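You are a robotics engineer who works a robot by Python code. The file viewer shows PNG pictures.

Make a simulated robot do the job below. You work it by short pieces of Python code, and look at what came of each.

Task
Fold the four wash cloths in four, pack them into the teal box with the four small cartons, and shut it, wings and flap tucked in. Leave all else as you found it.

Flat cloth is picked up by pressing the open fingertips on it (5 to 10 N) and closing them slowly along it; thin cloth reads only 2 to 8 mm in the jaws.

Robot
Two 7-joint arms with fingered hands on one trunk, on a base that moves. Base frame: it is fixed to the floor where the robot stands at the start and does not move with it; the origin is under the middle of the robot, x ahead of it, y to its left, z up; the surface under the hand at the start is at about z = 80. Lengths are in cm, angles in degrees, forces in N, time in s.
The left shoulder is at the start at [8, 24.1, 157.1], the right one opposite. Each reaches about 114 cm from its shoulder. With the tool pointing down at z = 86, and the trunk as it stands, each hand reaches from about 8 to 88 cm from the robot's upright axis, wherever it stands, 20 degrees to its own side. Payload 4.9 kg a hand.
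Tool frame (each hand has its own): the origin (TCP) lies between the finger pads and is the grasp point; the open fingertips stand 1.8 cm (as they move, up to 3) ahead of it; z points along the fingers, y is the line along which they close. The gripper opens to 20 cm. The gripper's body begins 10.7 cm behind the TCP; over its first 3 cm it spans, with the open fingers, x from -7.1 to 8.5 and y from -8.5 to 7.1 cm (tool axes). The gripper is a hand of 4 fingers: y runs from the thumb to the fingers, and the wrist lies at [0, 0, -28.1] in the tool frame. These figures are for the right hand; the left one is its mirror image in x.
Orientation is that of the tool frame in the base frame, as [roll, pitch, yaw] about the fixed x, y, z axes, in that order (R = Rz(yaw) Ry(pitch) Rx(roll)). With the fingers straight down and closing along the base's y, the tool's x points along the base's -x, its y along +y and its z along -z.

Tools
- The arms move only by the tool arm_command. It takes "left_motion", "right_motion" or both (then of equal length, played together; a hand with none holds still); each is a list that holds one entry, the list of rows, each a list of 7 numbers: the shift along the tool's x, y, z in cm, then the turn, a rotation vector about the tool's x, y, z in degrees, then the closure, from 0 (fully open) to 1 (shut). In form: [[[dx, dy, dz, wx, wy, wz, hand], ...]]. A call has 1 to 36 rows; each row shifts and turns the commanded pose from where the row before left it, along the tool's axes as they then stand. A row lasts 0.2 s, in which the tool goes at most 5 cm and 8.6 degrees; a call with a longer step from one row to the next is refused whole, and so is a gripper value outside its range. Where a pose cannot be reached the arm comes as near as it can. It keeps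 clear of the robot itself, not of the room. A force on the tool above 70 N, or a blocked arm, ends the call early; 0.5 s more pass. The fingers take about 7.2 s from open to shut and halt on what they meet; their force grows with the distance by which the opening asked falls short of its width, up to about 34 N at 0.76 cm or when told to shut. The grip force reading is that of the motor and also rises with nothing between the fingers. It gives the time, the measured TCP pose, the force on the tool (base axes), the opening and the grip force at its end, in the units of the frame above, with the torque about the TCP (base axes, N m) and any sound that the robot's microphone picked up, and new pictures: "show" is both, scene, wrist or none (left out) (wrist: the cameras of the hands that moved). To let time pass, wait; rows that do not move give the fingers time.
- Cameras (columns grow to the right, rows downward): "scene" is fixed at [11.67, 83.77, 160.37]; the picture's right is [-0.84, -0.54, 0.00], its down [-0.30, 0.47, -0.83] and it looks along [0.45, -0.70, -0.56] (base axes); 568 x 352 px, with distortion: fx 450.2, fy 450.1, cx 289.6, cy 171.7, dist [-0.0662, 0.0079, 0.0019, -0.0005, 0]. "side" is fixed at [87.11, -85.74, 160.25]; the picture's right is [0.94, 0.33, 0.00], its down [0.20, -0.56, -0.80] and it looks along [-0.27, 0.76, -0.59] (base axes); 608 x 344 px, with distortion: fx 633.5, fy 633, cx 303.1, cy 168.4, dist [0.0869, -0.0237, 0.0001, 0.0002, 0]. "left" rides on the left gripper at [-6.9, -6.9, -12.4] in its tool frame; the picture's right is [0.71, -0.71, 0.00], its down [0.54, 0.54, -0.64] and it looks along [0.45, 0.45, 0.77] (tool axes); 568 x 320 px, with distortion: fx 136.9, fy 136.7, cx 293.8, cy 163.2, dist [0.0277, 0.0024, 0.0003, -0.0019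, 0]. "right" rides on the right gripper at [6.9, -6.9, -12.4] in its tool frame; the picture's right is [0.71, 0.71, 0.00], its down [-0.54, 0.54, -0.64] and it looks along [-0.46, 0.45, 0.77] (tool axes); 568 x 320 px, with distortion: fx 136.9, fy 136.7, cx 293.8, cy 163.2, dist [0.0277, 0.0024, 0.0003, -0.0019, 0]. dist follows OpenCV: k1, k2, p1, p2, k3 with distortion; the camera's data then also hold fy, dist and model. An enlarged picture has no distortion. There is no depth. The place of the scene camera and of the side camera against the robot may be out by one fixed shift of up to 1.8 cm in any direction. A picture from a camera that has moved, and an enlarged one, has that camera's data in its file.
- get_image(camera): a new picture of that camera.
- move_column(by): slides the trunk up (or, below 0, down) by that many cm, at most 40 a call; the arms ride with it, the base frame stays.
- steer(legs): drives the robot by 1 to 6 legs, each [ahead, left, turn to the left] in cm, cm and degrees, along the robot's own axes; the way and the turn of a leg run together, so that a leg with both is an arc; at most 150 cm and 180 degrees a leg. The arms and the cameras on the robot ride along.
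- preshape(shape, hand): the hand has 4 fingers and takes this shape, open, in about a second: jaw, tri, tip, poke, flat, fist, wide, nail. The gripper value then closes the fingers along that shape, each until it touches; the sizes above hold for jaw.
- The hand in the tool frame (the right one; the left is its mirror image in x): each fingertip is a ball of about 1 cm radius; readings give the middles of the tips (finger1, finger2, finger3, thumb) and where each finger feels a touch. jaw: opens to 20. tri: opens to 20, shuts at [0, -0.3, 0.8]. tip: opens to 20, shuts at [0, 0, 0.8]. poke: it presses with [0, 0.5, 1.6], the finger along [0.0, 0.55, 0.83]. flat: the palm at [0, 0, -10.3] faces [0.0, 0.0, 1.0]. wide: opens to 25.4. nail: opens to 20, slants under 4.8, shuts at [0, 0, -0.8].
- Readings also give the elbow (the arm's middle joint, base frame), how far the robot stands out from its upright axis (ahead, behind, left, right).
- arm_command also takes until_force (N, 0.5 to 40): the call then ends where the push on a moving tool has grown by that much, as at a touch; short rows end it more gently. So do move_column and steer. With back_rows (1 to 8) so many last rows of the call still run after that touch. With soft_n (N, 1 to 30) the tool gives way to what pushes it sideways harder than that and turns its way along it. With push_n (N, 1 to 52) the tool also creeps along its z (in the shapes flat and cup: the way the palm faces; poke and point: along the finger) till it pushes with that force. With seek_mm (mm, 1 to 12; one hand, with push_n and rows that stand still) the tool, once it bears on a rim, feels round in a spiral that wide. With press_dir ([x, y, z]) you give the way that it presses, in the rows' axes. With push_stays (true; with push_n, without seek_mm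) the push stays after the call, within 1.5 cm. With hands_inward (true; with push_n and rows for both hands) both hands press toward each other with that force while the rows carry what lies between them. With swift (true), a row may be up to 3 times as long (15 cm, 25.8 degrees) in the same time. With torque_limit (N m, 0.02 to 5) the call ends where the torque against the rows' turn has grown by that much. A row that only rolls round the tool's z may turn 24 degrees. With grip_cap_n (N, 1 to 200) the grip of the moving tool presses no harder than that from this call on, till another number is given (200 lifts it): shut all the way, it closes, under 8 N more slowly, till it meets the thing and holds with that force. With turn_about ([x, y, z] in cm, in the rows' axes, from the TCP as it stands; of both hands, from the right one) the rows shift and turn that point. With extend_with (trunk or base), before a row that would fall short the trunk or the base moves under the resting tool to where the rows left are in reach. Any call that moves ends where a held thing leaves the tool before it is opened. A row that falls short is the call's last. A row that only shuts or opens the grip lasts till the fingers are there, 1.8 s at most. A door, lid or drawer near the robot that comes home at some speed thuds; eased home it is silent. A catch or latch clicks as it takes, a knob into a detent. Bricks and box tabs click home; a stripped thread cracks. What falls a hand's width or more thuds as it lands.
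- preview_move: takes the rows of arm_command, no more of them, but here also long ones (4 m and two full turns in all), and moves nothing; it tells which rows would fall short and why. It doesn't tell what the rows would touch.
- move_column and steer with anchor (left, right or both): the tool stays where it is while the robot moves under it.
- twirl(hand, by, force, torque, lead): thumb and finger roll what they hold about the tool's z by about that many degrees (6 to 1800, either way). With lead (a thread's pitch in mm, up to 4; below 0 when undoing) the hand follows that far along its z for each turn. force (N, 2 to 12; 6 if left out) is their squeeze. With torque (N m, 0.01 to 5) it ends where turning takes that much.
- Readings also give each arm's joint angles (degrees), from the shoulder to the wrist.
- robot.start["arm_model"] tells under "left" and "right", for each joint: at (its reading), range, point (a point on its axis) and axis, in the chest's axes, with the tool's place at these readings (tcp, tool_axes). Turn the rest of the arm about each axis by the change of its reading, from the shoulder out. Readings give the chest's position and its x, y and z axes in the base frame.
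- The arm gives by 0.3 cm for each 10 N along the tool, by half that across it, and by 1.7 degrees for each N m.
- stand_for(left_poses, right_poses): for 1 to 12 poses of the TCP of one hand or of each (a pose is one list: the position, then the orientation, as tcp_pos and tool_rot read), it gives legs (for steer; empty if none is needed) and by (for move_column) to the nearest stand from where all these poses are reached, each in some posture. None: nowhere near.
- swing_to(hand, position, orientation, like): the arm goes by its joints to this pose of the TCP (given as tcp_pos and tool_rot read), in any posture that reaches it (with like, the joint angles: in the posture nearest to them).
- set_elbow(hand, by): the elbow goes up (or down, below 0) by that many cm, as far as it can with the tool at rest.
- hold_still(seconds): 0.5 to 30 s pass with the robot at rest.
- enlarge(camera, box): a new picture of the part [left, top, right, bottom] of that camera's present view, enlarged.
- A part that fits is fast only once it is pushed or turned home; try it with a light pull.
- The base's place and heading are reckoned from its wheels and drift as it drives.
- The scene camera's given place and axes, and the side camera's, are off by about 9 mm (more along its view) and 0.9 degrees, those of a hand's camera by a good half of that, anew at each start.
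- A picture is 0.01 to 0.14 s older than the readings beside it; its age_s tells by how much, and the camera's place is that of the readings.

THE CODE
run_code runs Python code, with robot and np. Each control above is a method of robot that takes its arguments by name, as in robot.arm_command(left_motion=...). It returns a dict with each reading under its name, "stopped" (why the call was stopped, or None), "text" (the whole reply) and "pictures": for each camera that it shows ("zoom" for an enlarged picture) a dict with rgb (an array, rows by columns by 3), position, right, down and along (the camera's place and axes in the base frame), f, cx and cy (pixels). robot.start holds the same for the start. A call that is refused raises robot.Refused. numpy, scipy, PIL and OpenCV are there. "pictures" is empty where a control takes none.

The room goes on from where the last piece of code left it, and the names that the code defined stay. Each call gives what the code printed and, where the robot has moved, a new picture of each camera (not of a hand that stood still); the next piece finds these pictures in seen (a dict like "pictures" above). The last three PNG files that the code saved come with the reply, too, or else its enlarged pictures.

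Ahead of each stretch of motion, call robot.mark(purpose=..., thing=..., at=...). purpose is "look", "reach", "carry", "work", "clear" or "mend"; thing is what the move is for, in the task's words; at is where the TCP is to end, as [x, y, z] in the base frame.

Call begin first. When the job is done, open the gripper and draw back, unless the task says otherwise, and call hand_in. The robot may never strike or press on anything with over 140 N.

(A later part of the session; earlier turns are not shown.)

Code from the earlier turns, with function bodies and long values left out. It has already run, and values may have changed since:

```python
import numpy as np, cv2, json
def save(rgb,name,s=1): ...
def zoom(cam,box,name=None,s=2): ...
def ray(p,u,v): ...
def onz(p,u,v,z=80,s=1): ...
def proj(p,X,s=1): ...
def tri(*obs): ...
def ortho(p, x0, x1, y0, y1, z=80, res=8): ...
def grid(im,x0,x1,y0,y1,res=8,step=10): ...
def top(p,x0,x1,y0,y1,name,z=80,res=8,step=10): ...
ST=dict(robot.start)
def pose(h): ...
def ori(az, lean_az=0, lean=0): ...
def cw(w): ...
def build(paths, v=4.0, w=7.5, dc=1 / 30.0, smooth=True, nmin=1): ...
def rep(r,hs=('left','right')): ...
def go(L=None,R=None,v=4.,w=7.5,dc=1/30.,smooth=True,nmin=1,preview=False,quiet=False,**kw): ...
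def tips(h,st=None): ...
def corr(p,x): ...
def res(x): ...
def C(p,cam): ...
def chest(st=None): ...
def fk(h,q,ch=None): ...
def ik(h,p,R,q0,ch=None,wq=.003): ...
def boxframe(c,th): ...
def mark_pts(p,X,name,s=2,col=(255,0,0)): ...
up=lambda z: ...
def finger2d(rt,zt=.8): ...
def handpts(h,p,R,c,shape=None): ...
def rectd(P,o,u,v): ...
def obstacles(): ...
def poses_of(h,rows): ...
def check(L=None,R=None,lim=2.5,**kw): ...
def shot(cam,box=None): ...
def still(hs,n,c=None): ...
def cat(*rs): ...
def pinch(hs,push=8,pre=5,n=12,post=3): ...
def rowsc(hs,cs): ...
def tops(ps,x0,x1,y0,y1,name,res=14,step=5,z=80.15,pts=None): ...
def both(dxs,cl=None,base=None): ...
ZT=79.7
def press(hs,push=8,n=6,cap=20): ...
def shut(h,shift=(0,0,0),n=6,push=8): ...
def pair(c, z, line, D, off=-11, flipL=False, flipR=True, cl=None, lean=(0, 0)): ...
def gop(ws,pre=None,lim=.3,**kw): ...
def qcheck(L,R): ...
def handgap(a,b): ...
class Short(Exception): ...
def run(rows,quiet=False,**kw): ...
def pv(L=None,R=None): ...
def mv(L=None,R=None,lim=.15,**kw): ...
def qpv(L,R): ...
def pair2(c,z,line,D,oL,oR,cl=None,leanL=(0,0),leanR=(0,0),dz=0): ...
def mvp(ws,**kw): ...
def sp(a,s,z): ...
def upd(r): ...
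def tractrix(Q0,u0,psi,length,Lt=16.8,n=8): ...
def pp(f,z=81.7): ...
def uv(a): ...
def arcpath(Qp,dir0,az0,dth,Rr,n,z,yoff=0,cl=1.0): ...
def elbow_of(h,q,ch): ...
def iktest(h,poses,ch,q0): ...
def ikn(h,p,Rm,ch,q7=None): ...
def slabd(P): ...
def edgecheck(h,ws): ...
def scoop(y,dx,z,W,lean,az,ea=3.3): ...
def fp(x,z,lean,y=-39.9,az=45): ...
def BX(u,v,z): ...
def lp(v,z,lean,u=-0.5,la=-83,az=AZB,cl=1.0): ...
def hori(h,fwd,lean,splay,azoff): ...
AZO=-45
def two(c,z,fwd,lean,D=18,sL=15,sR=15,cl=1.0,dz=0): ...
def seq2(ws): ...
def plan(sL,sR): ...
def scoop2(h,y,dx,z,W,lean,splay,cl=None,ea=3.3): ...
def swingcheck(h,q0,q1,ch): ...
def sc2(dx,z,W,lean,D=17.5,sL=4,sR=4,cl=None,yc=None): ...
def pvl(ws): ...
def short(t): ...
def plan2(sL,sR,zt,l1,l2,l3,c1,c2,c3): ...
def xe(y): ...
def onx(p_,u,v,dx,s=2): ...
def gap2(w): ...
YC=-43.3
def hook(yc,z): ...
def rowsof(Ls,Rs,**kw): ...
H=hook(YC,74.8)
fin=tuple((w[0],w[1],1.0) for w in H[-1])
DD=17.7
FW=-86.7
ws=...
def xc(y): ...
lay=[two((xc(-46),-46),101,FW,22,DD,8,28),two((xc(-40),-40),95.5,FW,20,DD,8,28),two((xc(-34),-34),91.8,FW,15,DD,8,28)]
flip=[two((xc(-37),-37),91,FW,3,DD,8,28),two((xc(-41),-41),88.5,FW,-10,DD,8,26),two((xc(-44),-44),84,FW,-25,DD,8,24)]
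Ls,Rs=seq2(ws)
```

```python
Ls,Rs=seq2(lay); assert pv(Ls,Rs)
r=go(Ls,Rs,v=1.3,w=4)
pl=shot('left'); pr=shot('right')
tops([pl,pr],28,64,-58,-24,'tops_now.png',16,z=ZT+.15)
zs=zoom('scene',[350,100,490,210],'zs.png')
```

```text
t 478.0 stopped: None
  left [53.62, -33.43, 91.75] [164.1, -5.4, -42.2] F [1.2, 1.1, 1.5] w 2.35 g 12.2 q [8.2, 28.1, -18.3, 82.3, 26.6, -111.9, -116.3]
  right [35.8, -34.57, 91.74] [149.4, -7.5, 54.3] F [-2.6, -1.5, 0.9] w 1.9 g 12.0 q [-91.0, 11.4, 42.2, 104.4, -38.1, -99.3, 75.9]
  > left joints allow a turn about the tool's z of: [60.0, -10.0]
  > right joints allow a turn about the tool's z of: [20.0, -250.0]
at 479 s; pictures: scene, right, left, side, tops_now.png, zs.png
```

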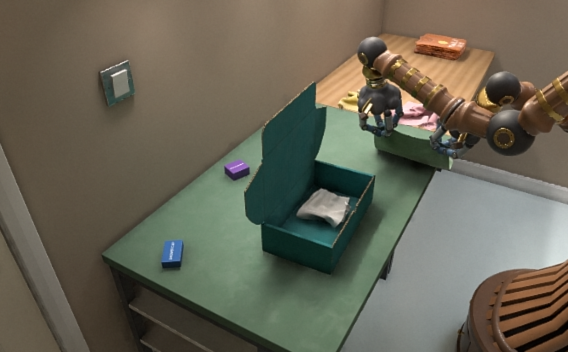

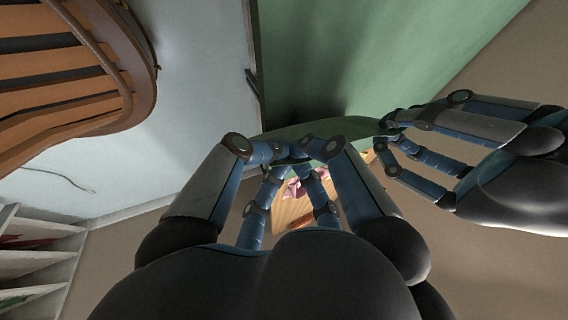

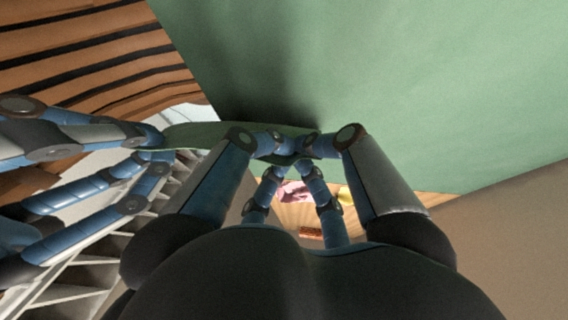

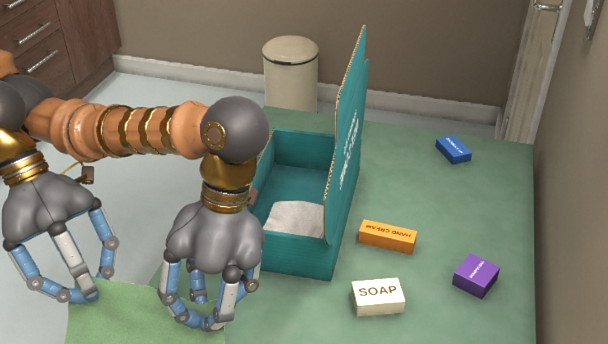

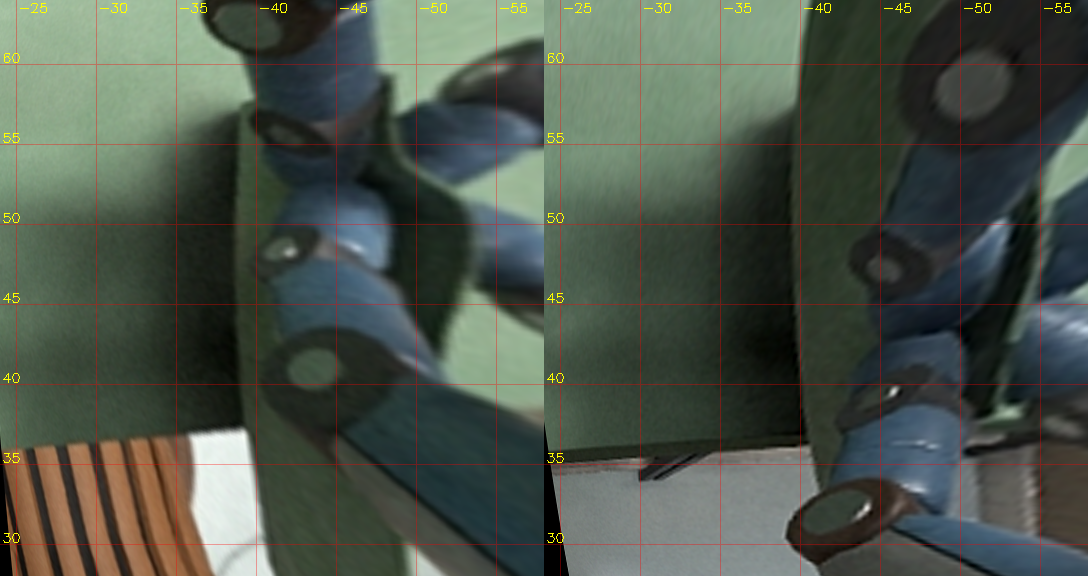

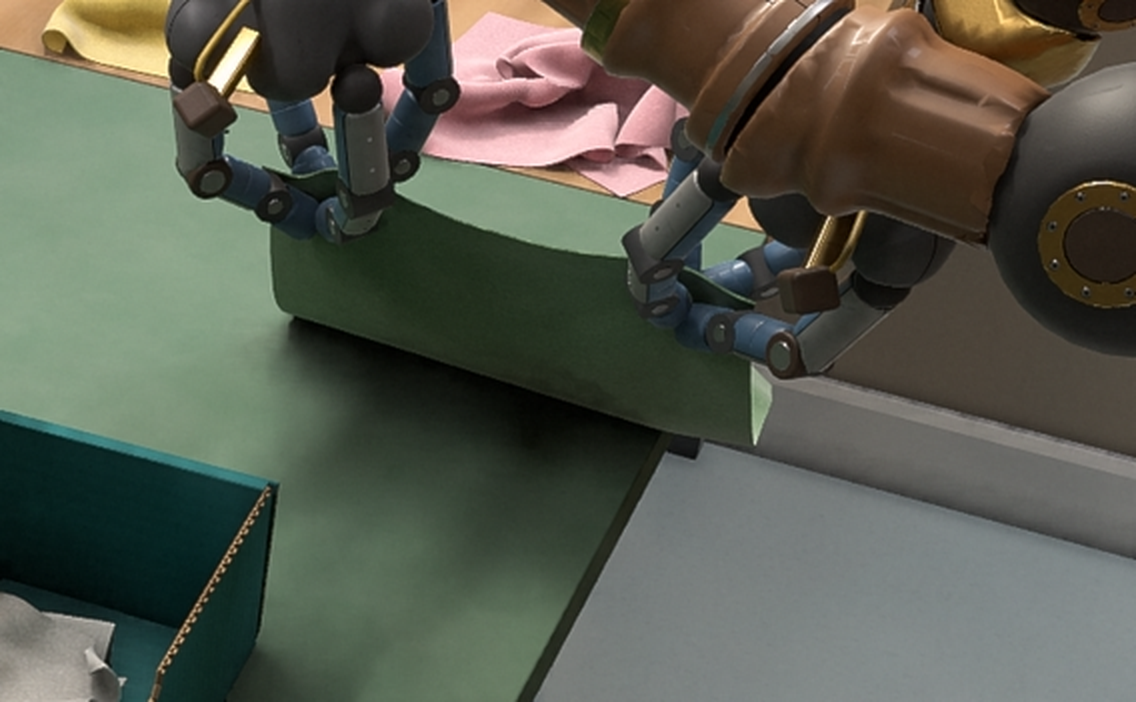

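```python
flip=[two((xc(-37.5),-37.5),91,FW,3,DD,8,28),two((xc(-42),-42),88.3,FW,-10,DD,8,26),two((xc(-45.5),-45.5),84.0,FW,-24,DD,8,24)]
Ls,Rs=seq2(flip); print(check(Ls,Rs)); assert pv(Ls,Rs)
r=go(Ls,Rs,v=1.3,w=4)
pl=shot('left'); pr=shot('right')
tops([pl,pr],28,64,-58,-24,'tops_now.png',16,z=ZT+.15)
zs=zoom('scene',[360,115,470,195],'zs.png')
```

```text
near (of 11 ): {('left', 'table'): (1.8, 10), ('right', 'table'): (1.4, 10)}
1.4
t 486.0 stopped: None
  left [54.17, -45.14, 84.05] [-168.1, 22.4, -37.6] F [-0.1, 0.8, 0.5] w 2.35 g 11.7 q [-16.3, 45.7, -31.4, 41.7, 9.1, -105.0, -94.7]
  right [36.47, -45.98, 83.97] [-178.1, -33.7, 42.2] F [-0.4, -0.6, -0.4] w 1.8 g 11.4 q [-79.4, -20.6, 43.6, 115.9, 17.0, -66.6, 87.7]
  > left joints allow a turn about the tool's z of: [80.0, -280.0]
  > right joints allow a turn about the tool's z of: [100.0, -280.0]
at 487 s; pictures: scene, right, left, side, tops_now.png, zs.png
```

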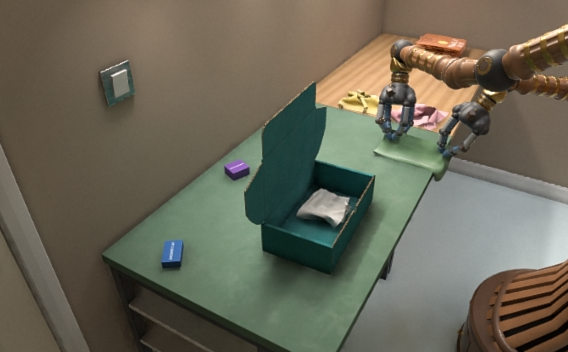

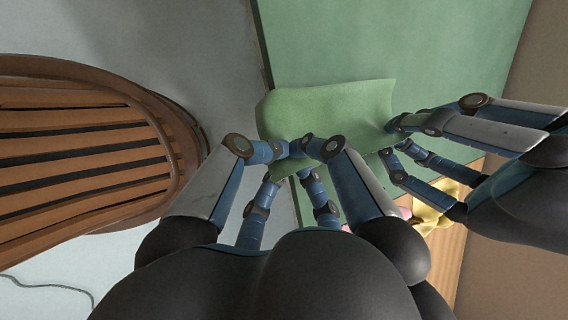

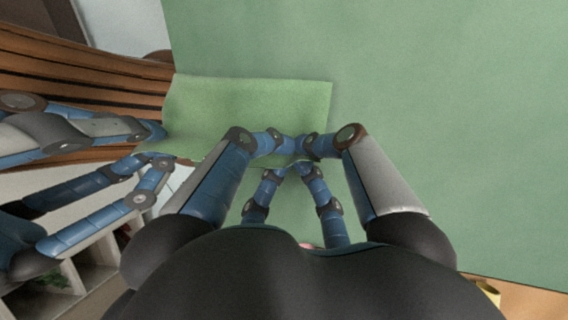

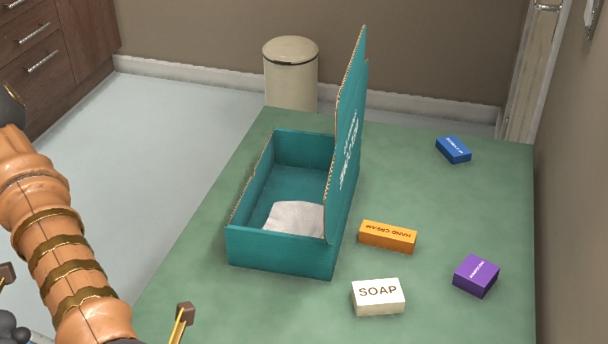

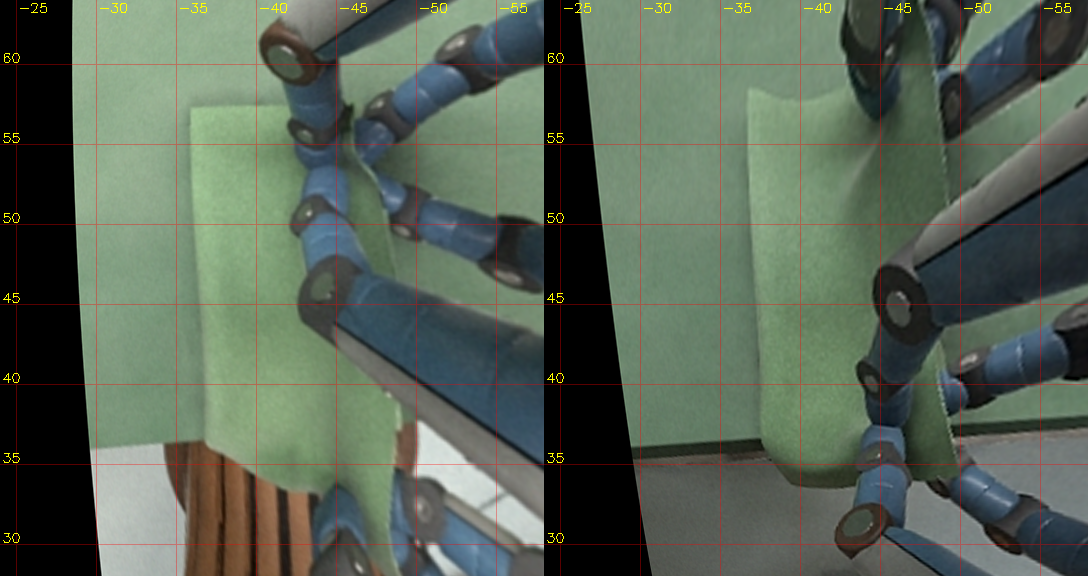

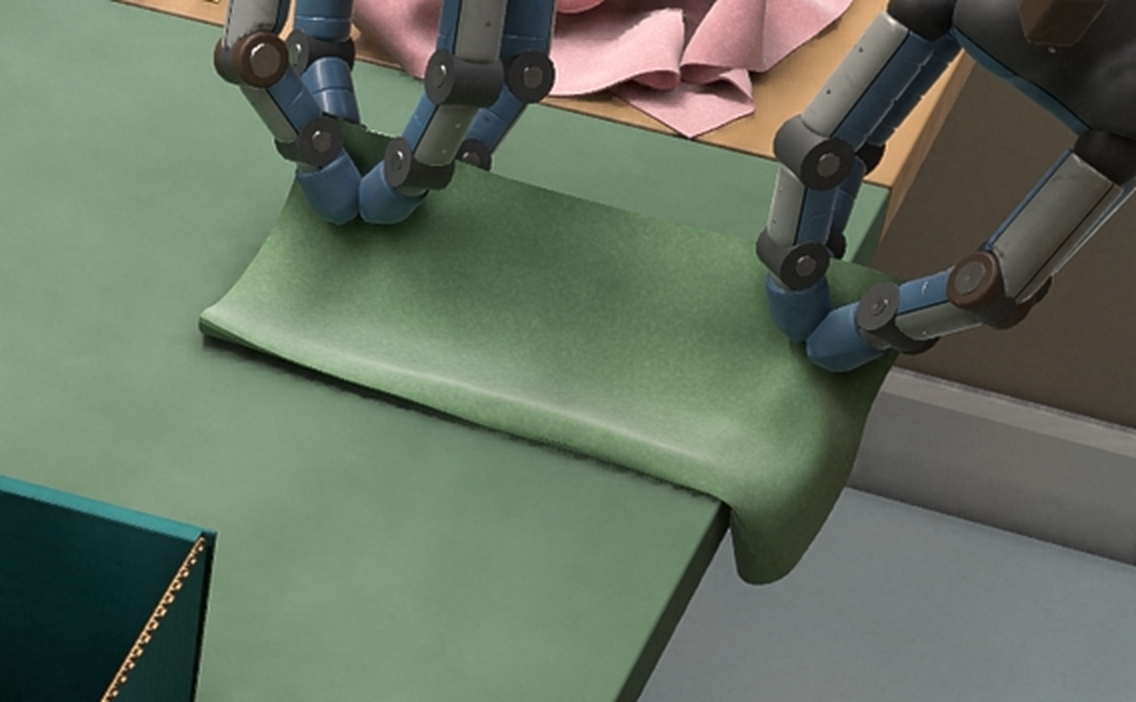

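```python
c5=cw(5)
r=go(*seq2([two((xc(-45.2),-45.2),84.1,FW,-24,DD,8,24,cl=c5)]),v=1)
robot.mark(purpose='clear',thing='green wash cloth',at=[54,-49,90])
ws=[two((xc(-48),-48),84.2,FW,-20,DD,8,24,cl=c5),two((xc(-49.7),-49.7),86,FW,-12,DD+1,8,24,cl=c5),two((xc(-50),-50),90.5,FW,0,DD+3,6,24,cl=cw(6))]
Ls,Rs=seq2(ws); assert pv(Ls,Rs)
r=go(Ls,Rs,v=1.3,w=5)
pl=shot('left'); pr=shot('right')
tops([pl,pr],28,64,-58,-24,'tops_now.png',16,z=ZT+.3)
zs=zoom('scene',[360,115,470,195],'zs.png')
```

```text
t 492.4 stopped: None
  left [54.18, -44.7, 84.02] [-167.5, 22.3, -37.9] F [-0.5, -0.4, 0.3] w 4.96 g 0.1 q [-15.6, 45.1, -31.9, 43.1, 8.5, -105.3, -95.0]
  right [36.51, -45.74, 84.15] [-178.2, -33.4, 42.6] F [0.5, -2.1, -0.7] w 4.96 g 0.1 q [-79.6, -20.0, 44.0, 115.9, 16.9, -67.5, 87.1]
  > left joints allow a turn about the tool's z of: [80.0, -280.0]
  > right joints allow a turn about the tool's z of: [100.0, -280.0]
t 494.9 stopped: None
  left [55.88, -49.31, 90.54] [175.8, 4.1, -41.7] F [1.2, 3.0, -0.6] w 5.92 g 0.0 q [-9.6, 38.8, -24.1, 65.6, 18.5, -106.0, -99.3]
  right [35.28, -50.55, 90.53] [162.7, -16.7, 51.1] F [-1.7, -1.7, 0.1] w 5.98 g 0.0 q [-85.3, -13.9, 46.6, 124.7, -4.6, -95.8, 82.0]
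  > left joints allow a turn about the tool's z of: [80.0, -250.0]
  > right joints allow a turn about the tool's z of: [90.0, -260.0]
at 495 s; pictures: scene, right, left, side, tops_now.png, zs.png
```

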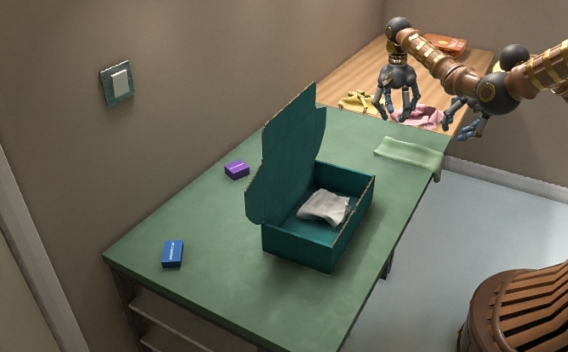

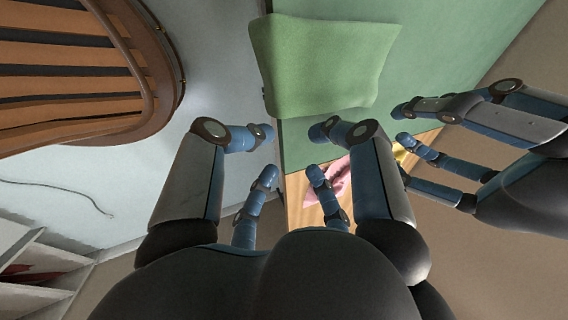

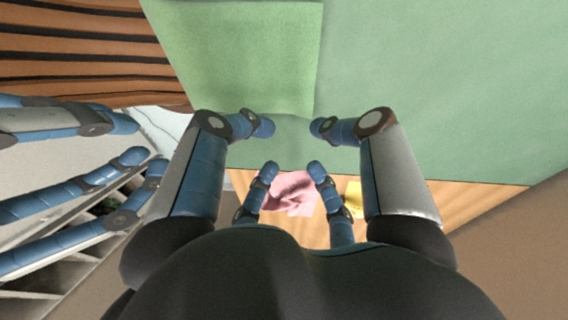

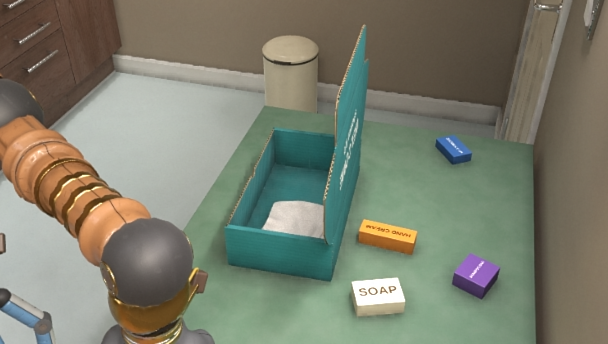

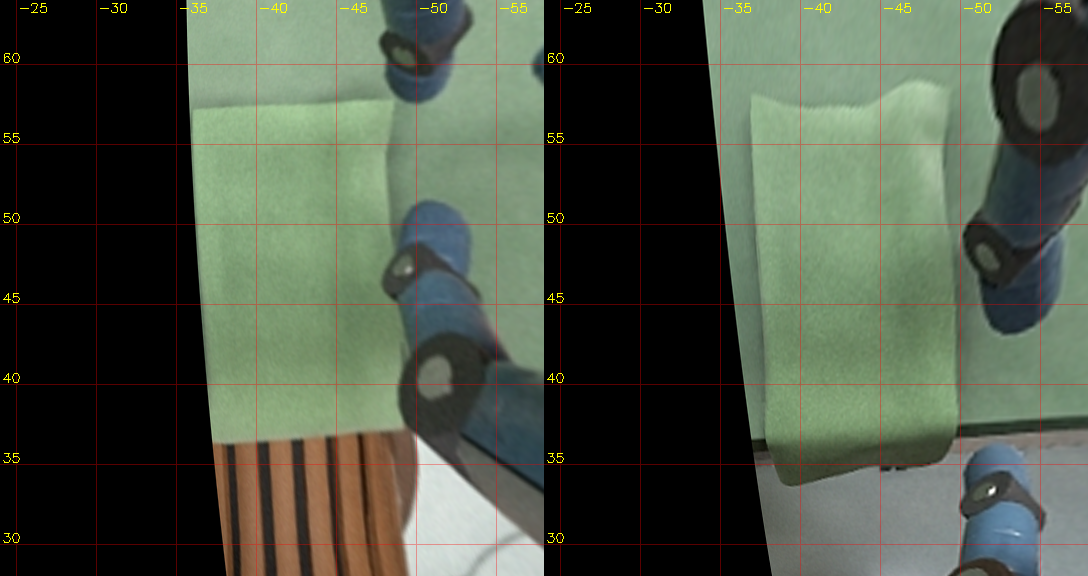

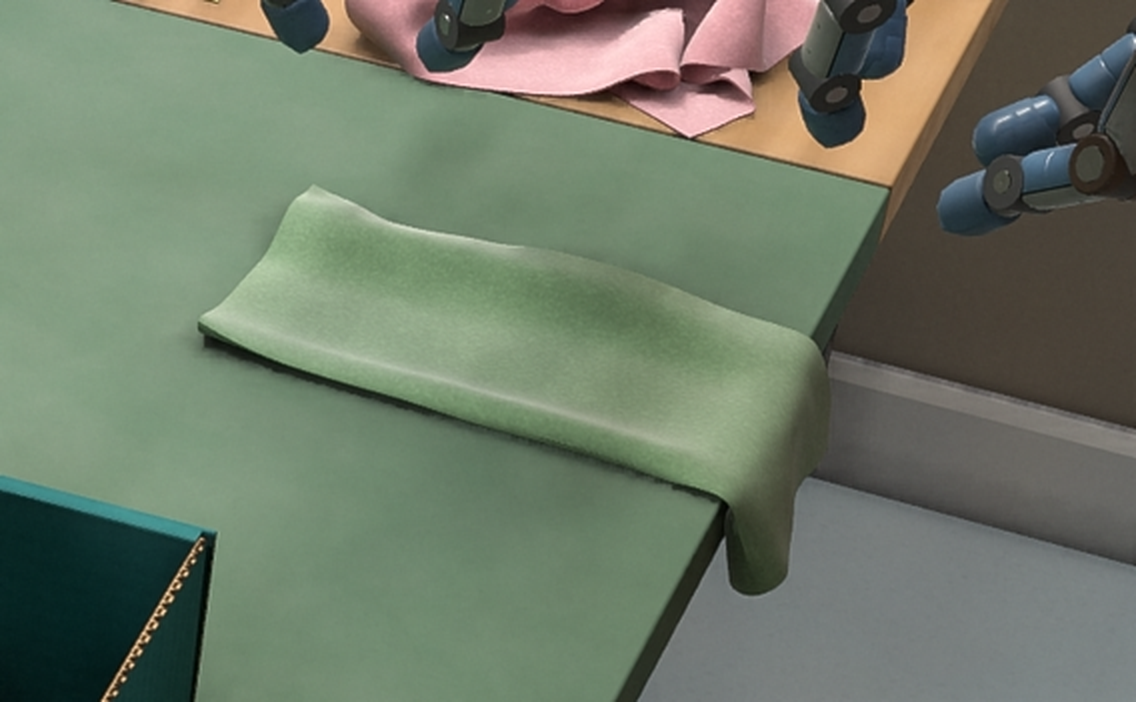

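```python
y0=-43.3
robot.mark(purpose='reach',thing='green wash cloth',at=[33,y0,79])
pL,RLn=pose('left')
L=[(np.array([54,-46,94]),ori(-95,3,8),cw(7)),(np.array([48,-43,96]),ori(-45,3,18),cw(8)),(np.array([38,-43,93]),ori(5,3,35),cw(10)),(np.array([30,y0,86]),ori(40,3,55),cw(10.5)),scoop(y0,-5.5,74.4,10.3,74,48.3)]
R=[(np.array([32,-60,92]),hori('right',-60,10,18,AZO),cw(7)),(np.array([30,-70,93]),hori('right',-30,25,10,AZO),cw(8)),(np.array([29,-77,93]),hori('right',0,35,0,AZO),cw(9)),(np.array([29,-79,93]),hori('right',3,35,0,AZO),cw(9)),(np.array([29,-80,93]),hori('right',3,35,0,AZO),cw(9))]
print(check(L,R),[e[0] for e in edgecheck('left',L)]); print(pv(L,R))
```

```text
near (of 52 ): {('left', 'table'): (-7.4, 51)}
-7.4 [11.5, 13.0, 8.6, 8.0, 3.1]
True
at 495 s; pictures: scene, side
```

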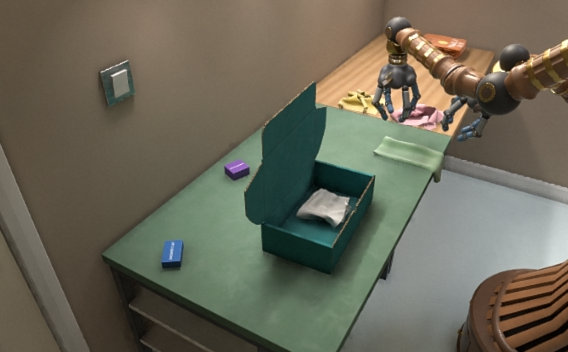

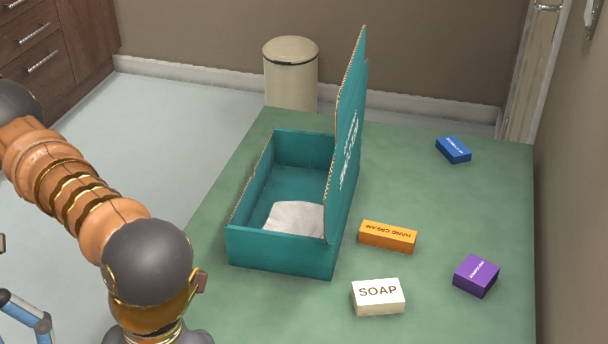

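```python
r=go(L,R,v=4,w=8)
zl=zoom('left',[190,40,410,200],'zl.png')
zs=zoom('scene',[400,140,470,190],'zs.png')
print(ST['left_elbow'])
```

```text
t 501.5 stopped: None
  left [32.27, -43.59, 78.73] [111.9, 43.0, 108.7] F [3.6, 2.8, 0.2] w 10.23 g 0.0 q [-16.5, -23.5, -24.3, 91.0, -98.3, -43.2, 148.2]
  right [28.88, -80.01, 93.06] [153.8, 24.0, 132.1] F [-1.2, -1.6, 1.2] w 8.87 g 0.0 q [-57.1, -54.3, 40.7, 138.6, 13.2, -61.7, -11.2]
  > left joints allow a turn about the tool's z of: [150.0, -20.0]
  > right joints allow a turn about the tool's z of: [180.0, -180.0]
[-22.0, -19.6, 104.5]
at 501 s; pictures: scene, right, left, side, zl.png, zs.png
```

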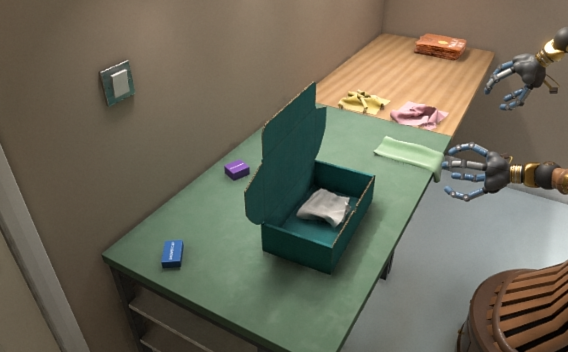

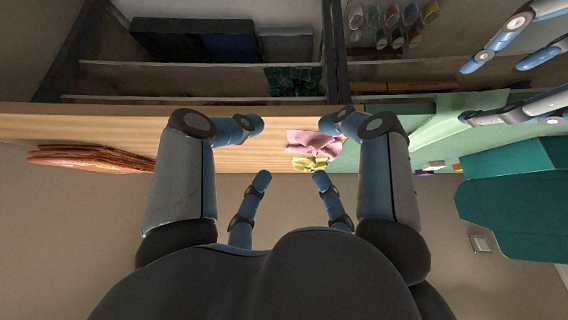

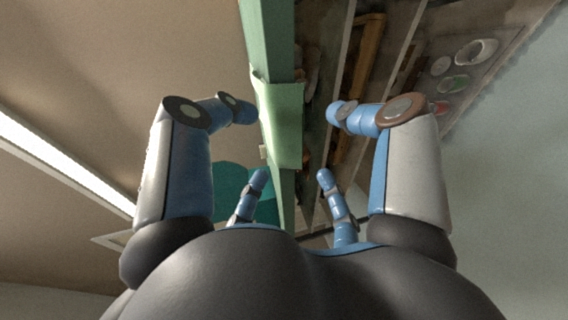

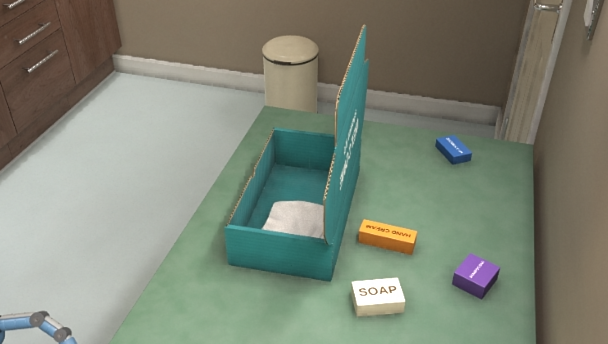

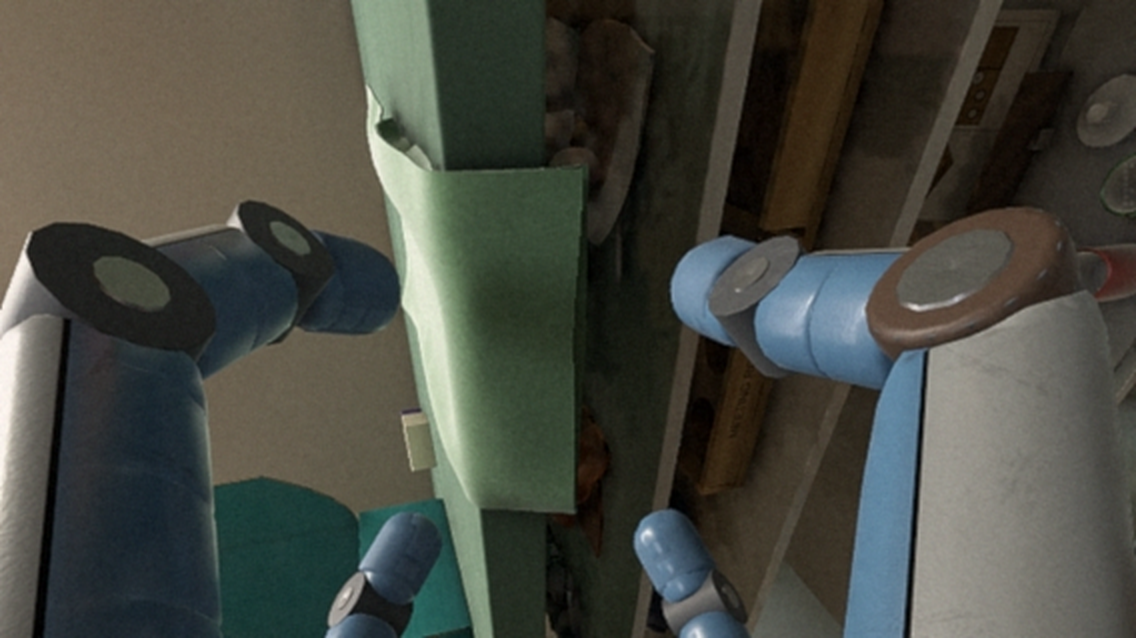

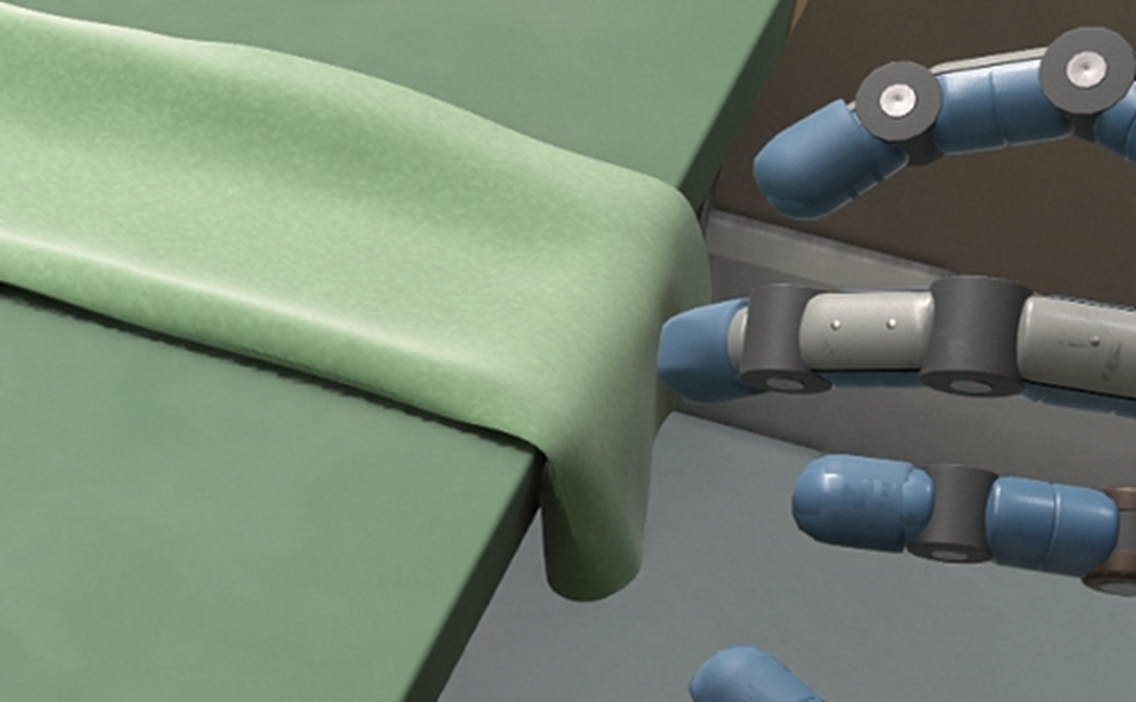

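```python
print(np.round(onx(zl,583,167,-1),1),np.round(onx(zl,575,513,-1.5),1),np.round(onx(zl,545,100,0),1),np.round(onx(zl,438,100,0),1))
y0=-43.4
def hook1(y0,ze,az=48.3):
    return [scoop(y0,-3,ze-1.6,9,80,az),scoop(y0,1.6,ze-1.5,9,80,az),scoop(y0,1.6,min(ze-0.6,75.7),8.6,80,az),scoop(y0,-0.3,75.75,8.2,80,az),scoop(y0,-1.35,76.4,7.8,80,az),scoop(y0,-1.35,78,6.8,78,az),scoop(y0,-1.3,79.9,5,75,az),scoop(y0,-1.0,81.2,3.2,70,az)]
H1=hook1(y0,76.2)
print([e[0] for e in edgecheck('left',H1)]); assert pv(H1,None)
r=go(H1[:3],None,v=1.5,w=5,quiet=True)
r=go(H1[3:]+[(H1[-1][0],H1[-1][1],1.0)],None,v=0.9,w=4,grip_cap_n=12)
r=run(rowsc(['left'],[1.0,1.0,1.0]))
print(ST['left_fingertips'])
zl=zoom('left',[220,70,380,200],'zl.png')
zs=zoom('scene',[380,125,480,195],'zs.png')
```

```text
[ 36.6 -50.1  76.5] [ 35.4 -38.1  76.4] [ 37.7 -51.5  77.3] [ 37.7 -51.5  80.1]
[1.7, 1.1, 0.2, 0.0, 0.4, 0.3, 0.2, 0.5]
t 507.6 stopped: None
  left [36.1, -43.4, 83.17] [117.0, 42.0, 112.2] F [3.0, 1.1, -2.6] w 3.13 g 5.0 q [-11.6, -23.3, -24.9, 100.4, -81.8, -38.9, 128.2]
  > left joints allow a turn about the tool's z of: [300.0, -40.0]
t 508.7 stopped: None
  left [36.1, -43.4, 83.17] [117.0, 42.0, 112.2] F [3.1, 1.1, -2.5] w 2.75 g 5.8 q [-11.6, -23.3, -24.9, 100.4, -81.8, -38.9, 128.2]
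  > left joints allow a turn about the tool's z of: [300.0, -40.0]
[[-1.59, 0.06, 0.48], [-0.04, 1.59, 0.46], [1.43, 0.0, 0.5], [-0.04, -1.92, 0.51]]
at 509 s; pictures: scene, left, side, zl.png, zs.png
```

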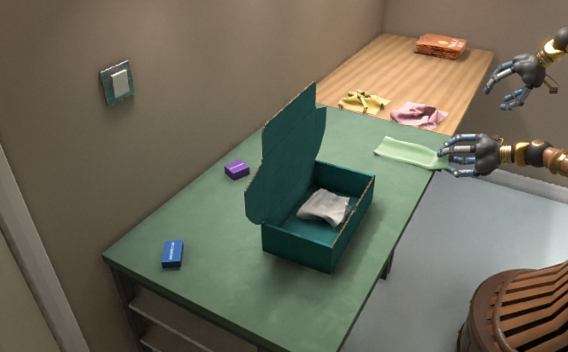

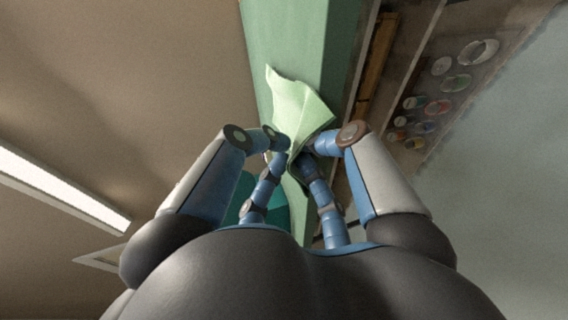

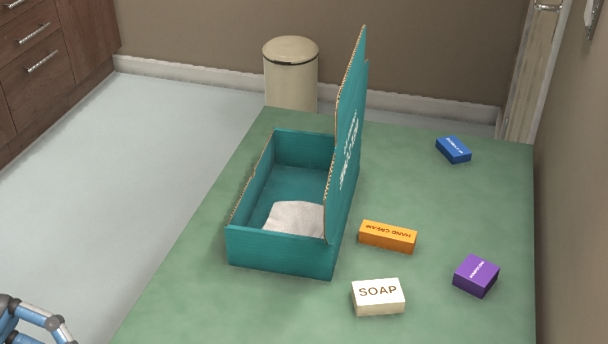

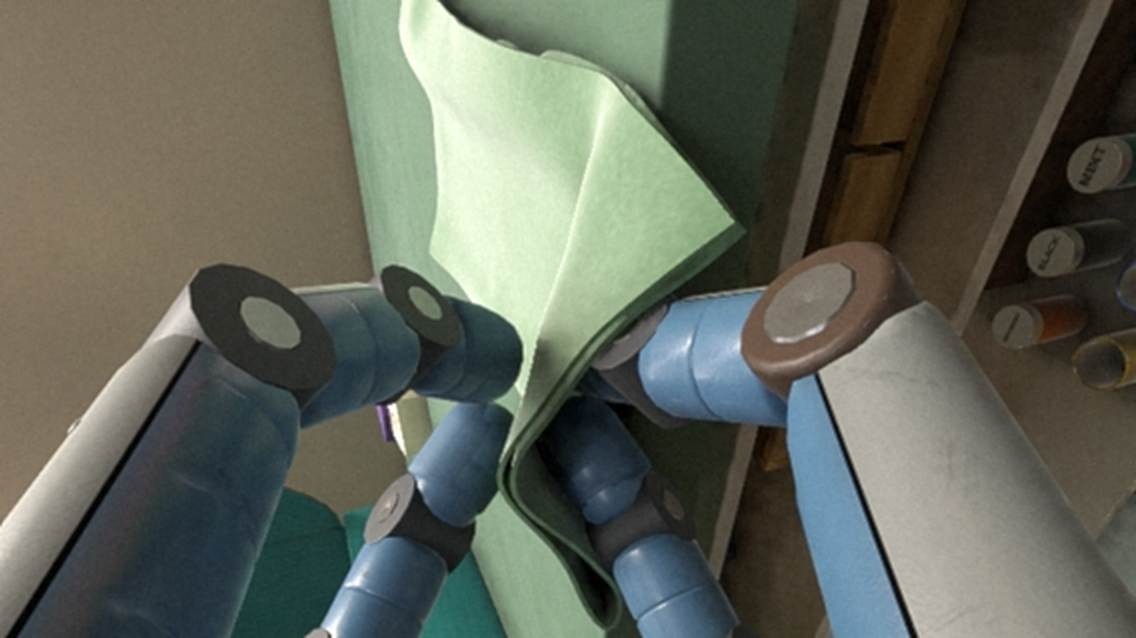

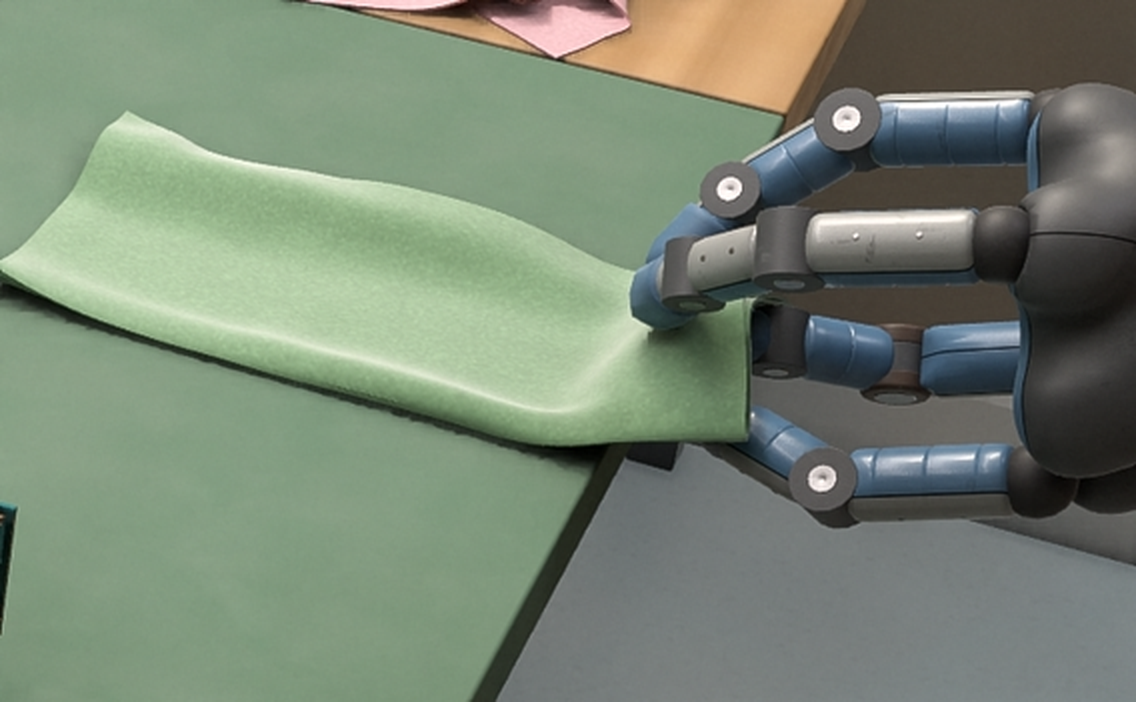

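```python
r=run(rowsc(['left'],[1.0]*5),grip_cap_n=14)
print(ST['left_fingertips'])
robot.mark(purpose='work',thing='green wash cloth',at=[42,y0,84])
def fp2(dx,z,lean,y=None,az=48.3,cl=1.0):
    y=y0 if y is None else y
    p=np.array([xe(y),y])+dx*uv(3.3); return (np.array([p[0],p[1],z]),ori(az,3.3,lean),cl)
L=[fp2(-2.6,86,58),fp2(-4.6,89.5,45),fp2(-6.5,91.6,37),fp2(-8.3,91.8,35)]
assert pv(L,None)
r=go(L,None,v=1.5,w=5)
print(ST['left_fingertips'])
zs=zoom('scene',[380,125,480,195],'zs.png')
pl=shot('left'); pr=shot('right')
tops([pl,pr],28,60,-59,-27,'tops_now.png',16,z=ZT+.3)
```

```text
t 510.2 stopped: None
  left [36.1, -43.4, 83.17] [117.0, 42.0, 112.2] F [3.0, 1.1, -2.5] w 2.14 g 6.1 q [-11.6, -23.3, -24.9, 100.4, -81.8, -38.9, 128.2]
  > left joints allow a turn about the tool's z of: [300.0, -40.0]
[[-1.37, -0.02, 0.39], [-0.13, 1.37, 0.35], [1.33, -0.05, 0.42], [-0.02, -1.57, 0.48]]
t 512.7 stopped: None
  left [28.94, -43.93, 91.86] [153.4, 23.9, 132.3] F [5.0, 0.5, -0.6] w 1.63 g 6.5 q [-9.0, -20.6, -30.3, 129.3, -31.1, -81.9, 78.9]
  > left joints allow a turn about the tool's z of: [270.0, -40.0]
[[-1.27, -0.03, 0.53], [-0.09, 1.36, 0.56], [1.22, -0.22, 0.47], [0.0, -1.44, 0.57]]
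at 513 s; pictures: scene, left, side, zs.png, tops_now.png
```

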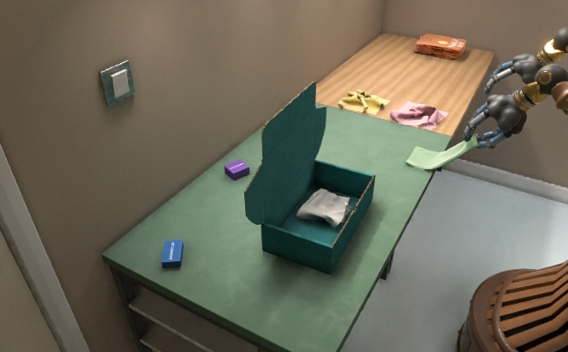

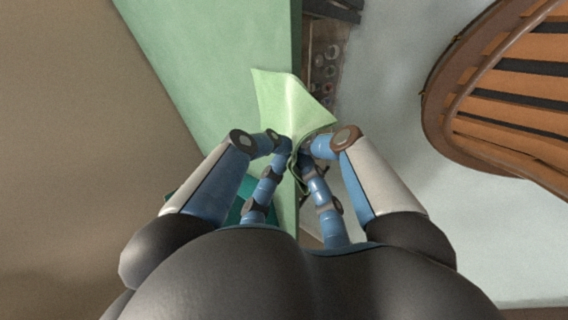

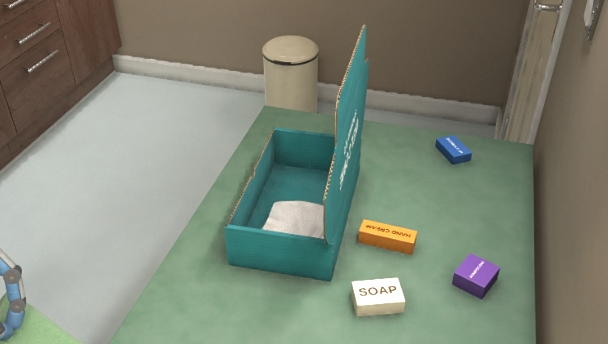

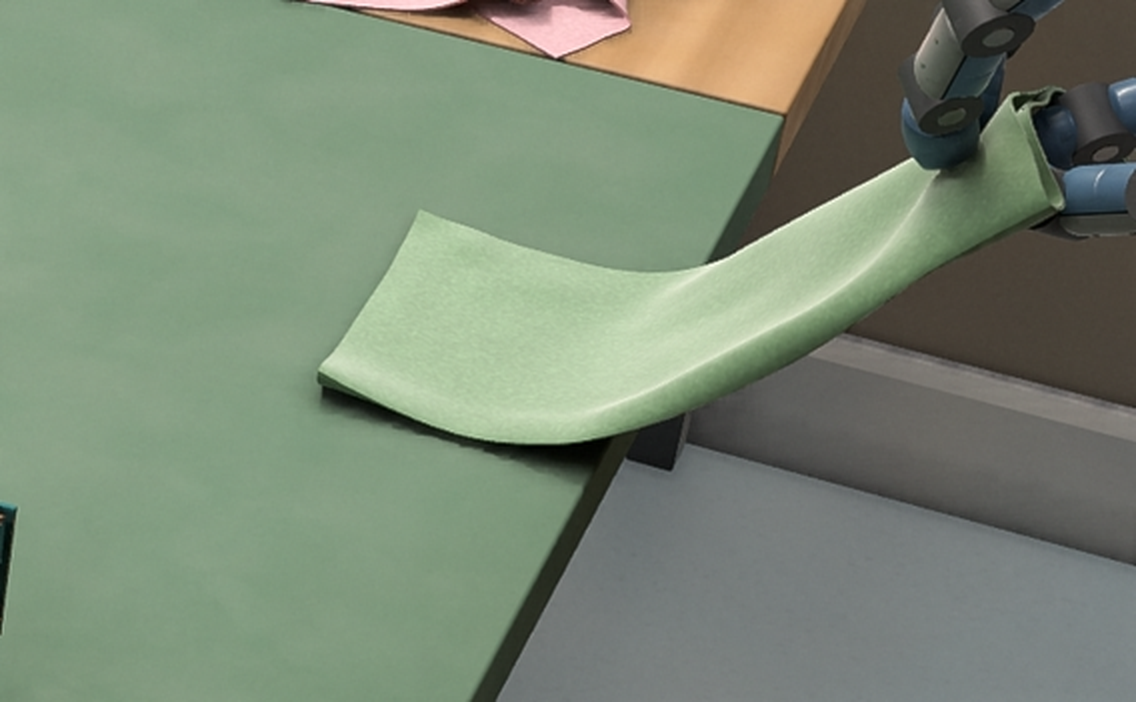

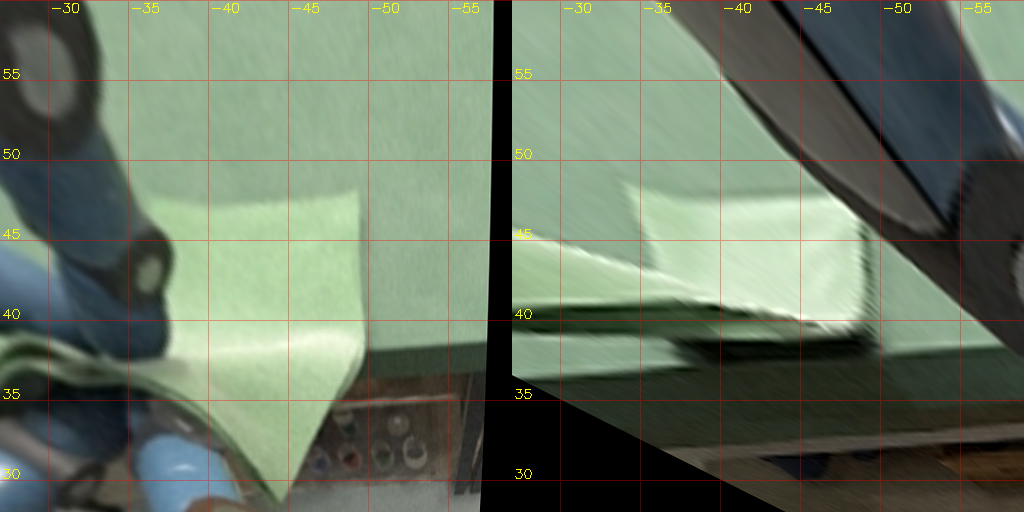

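```python
FE=7.6
L1=[fp2(-10.0,91.8,35)]
L2=[fp2(FE-13.8,92,22),fp2(FE-10.3,91.2,10),fp2(FE-7.1,89.5,-3),fp2(FE-4.7,87,-15)]
assert pv(L1+L2+[fp2(FE-3.3,83.9,-26)],None)
r=go(L1,None,v=1.2,w=5,quiet=True)
r=go(L2,None,v=1.5,w=5)
zs=zoom('scene',[380,125,480,195],'zs.png')
pl=shot('left'); pr=shot('right')
tops([pl,pr],28,60,-59,-27,'tops_now.png',16,z=ZT+.3)
```

```text
t 517.2 stopped: None
  left [40.18, -43.28, 86.94] [-169.1, -10.5, 137.1] F [-0.9, 2.0, 1.9] w 1.05 g 6.1 q [17.8, 26.5, -54.8, 88.8, 33.2, -114.5, 90.6]
  > left joints allow a turn about the tool's z of: [280.0, -80.0]
at 518 s; pictures: scene, left, side, zs.png, tops_now.png
```

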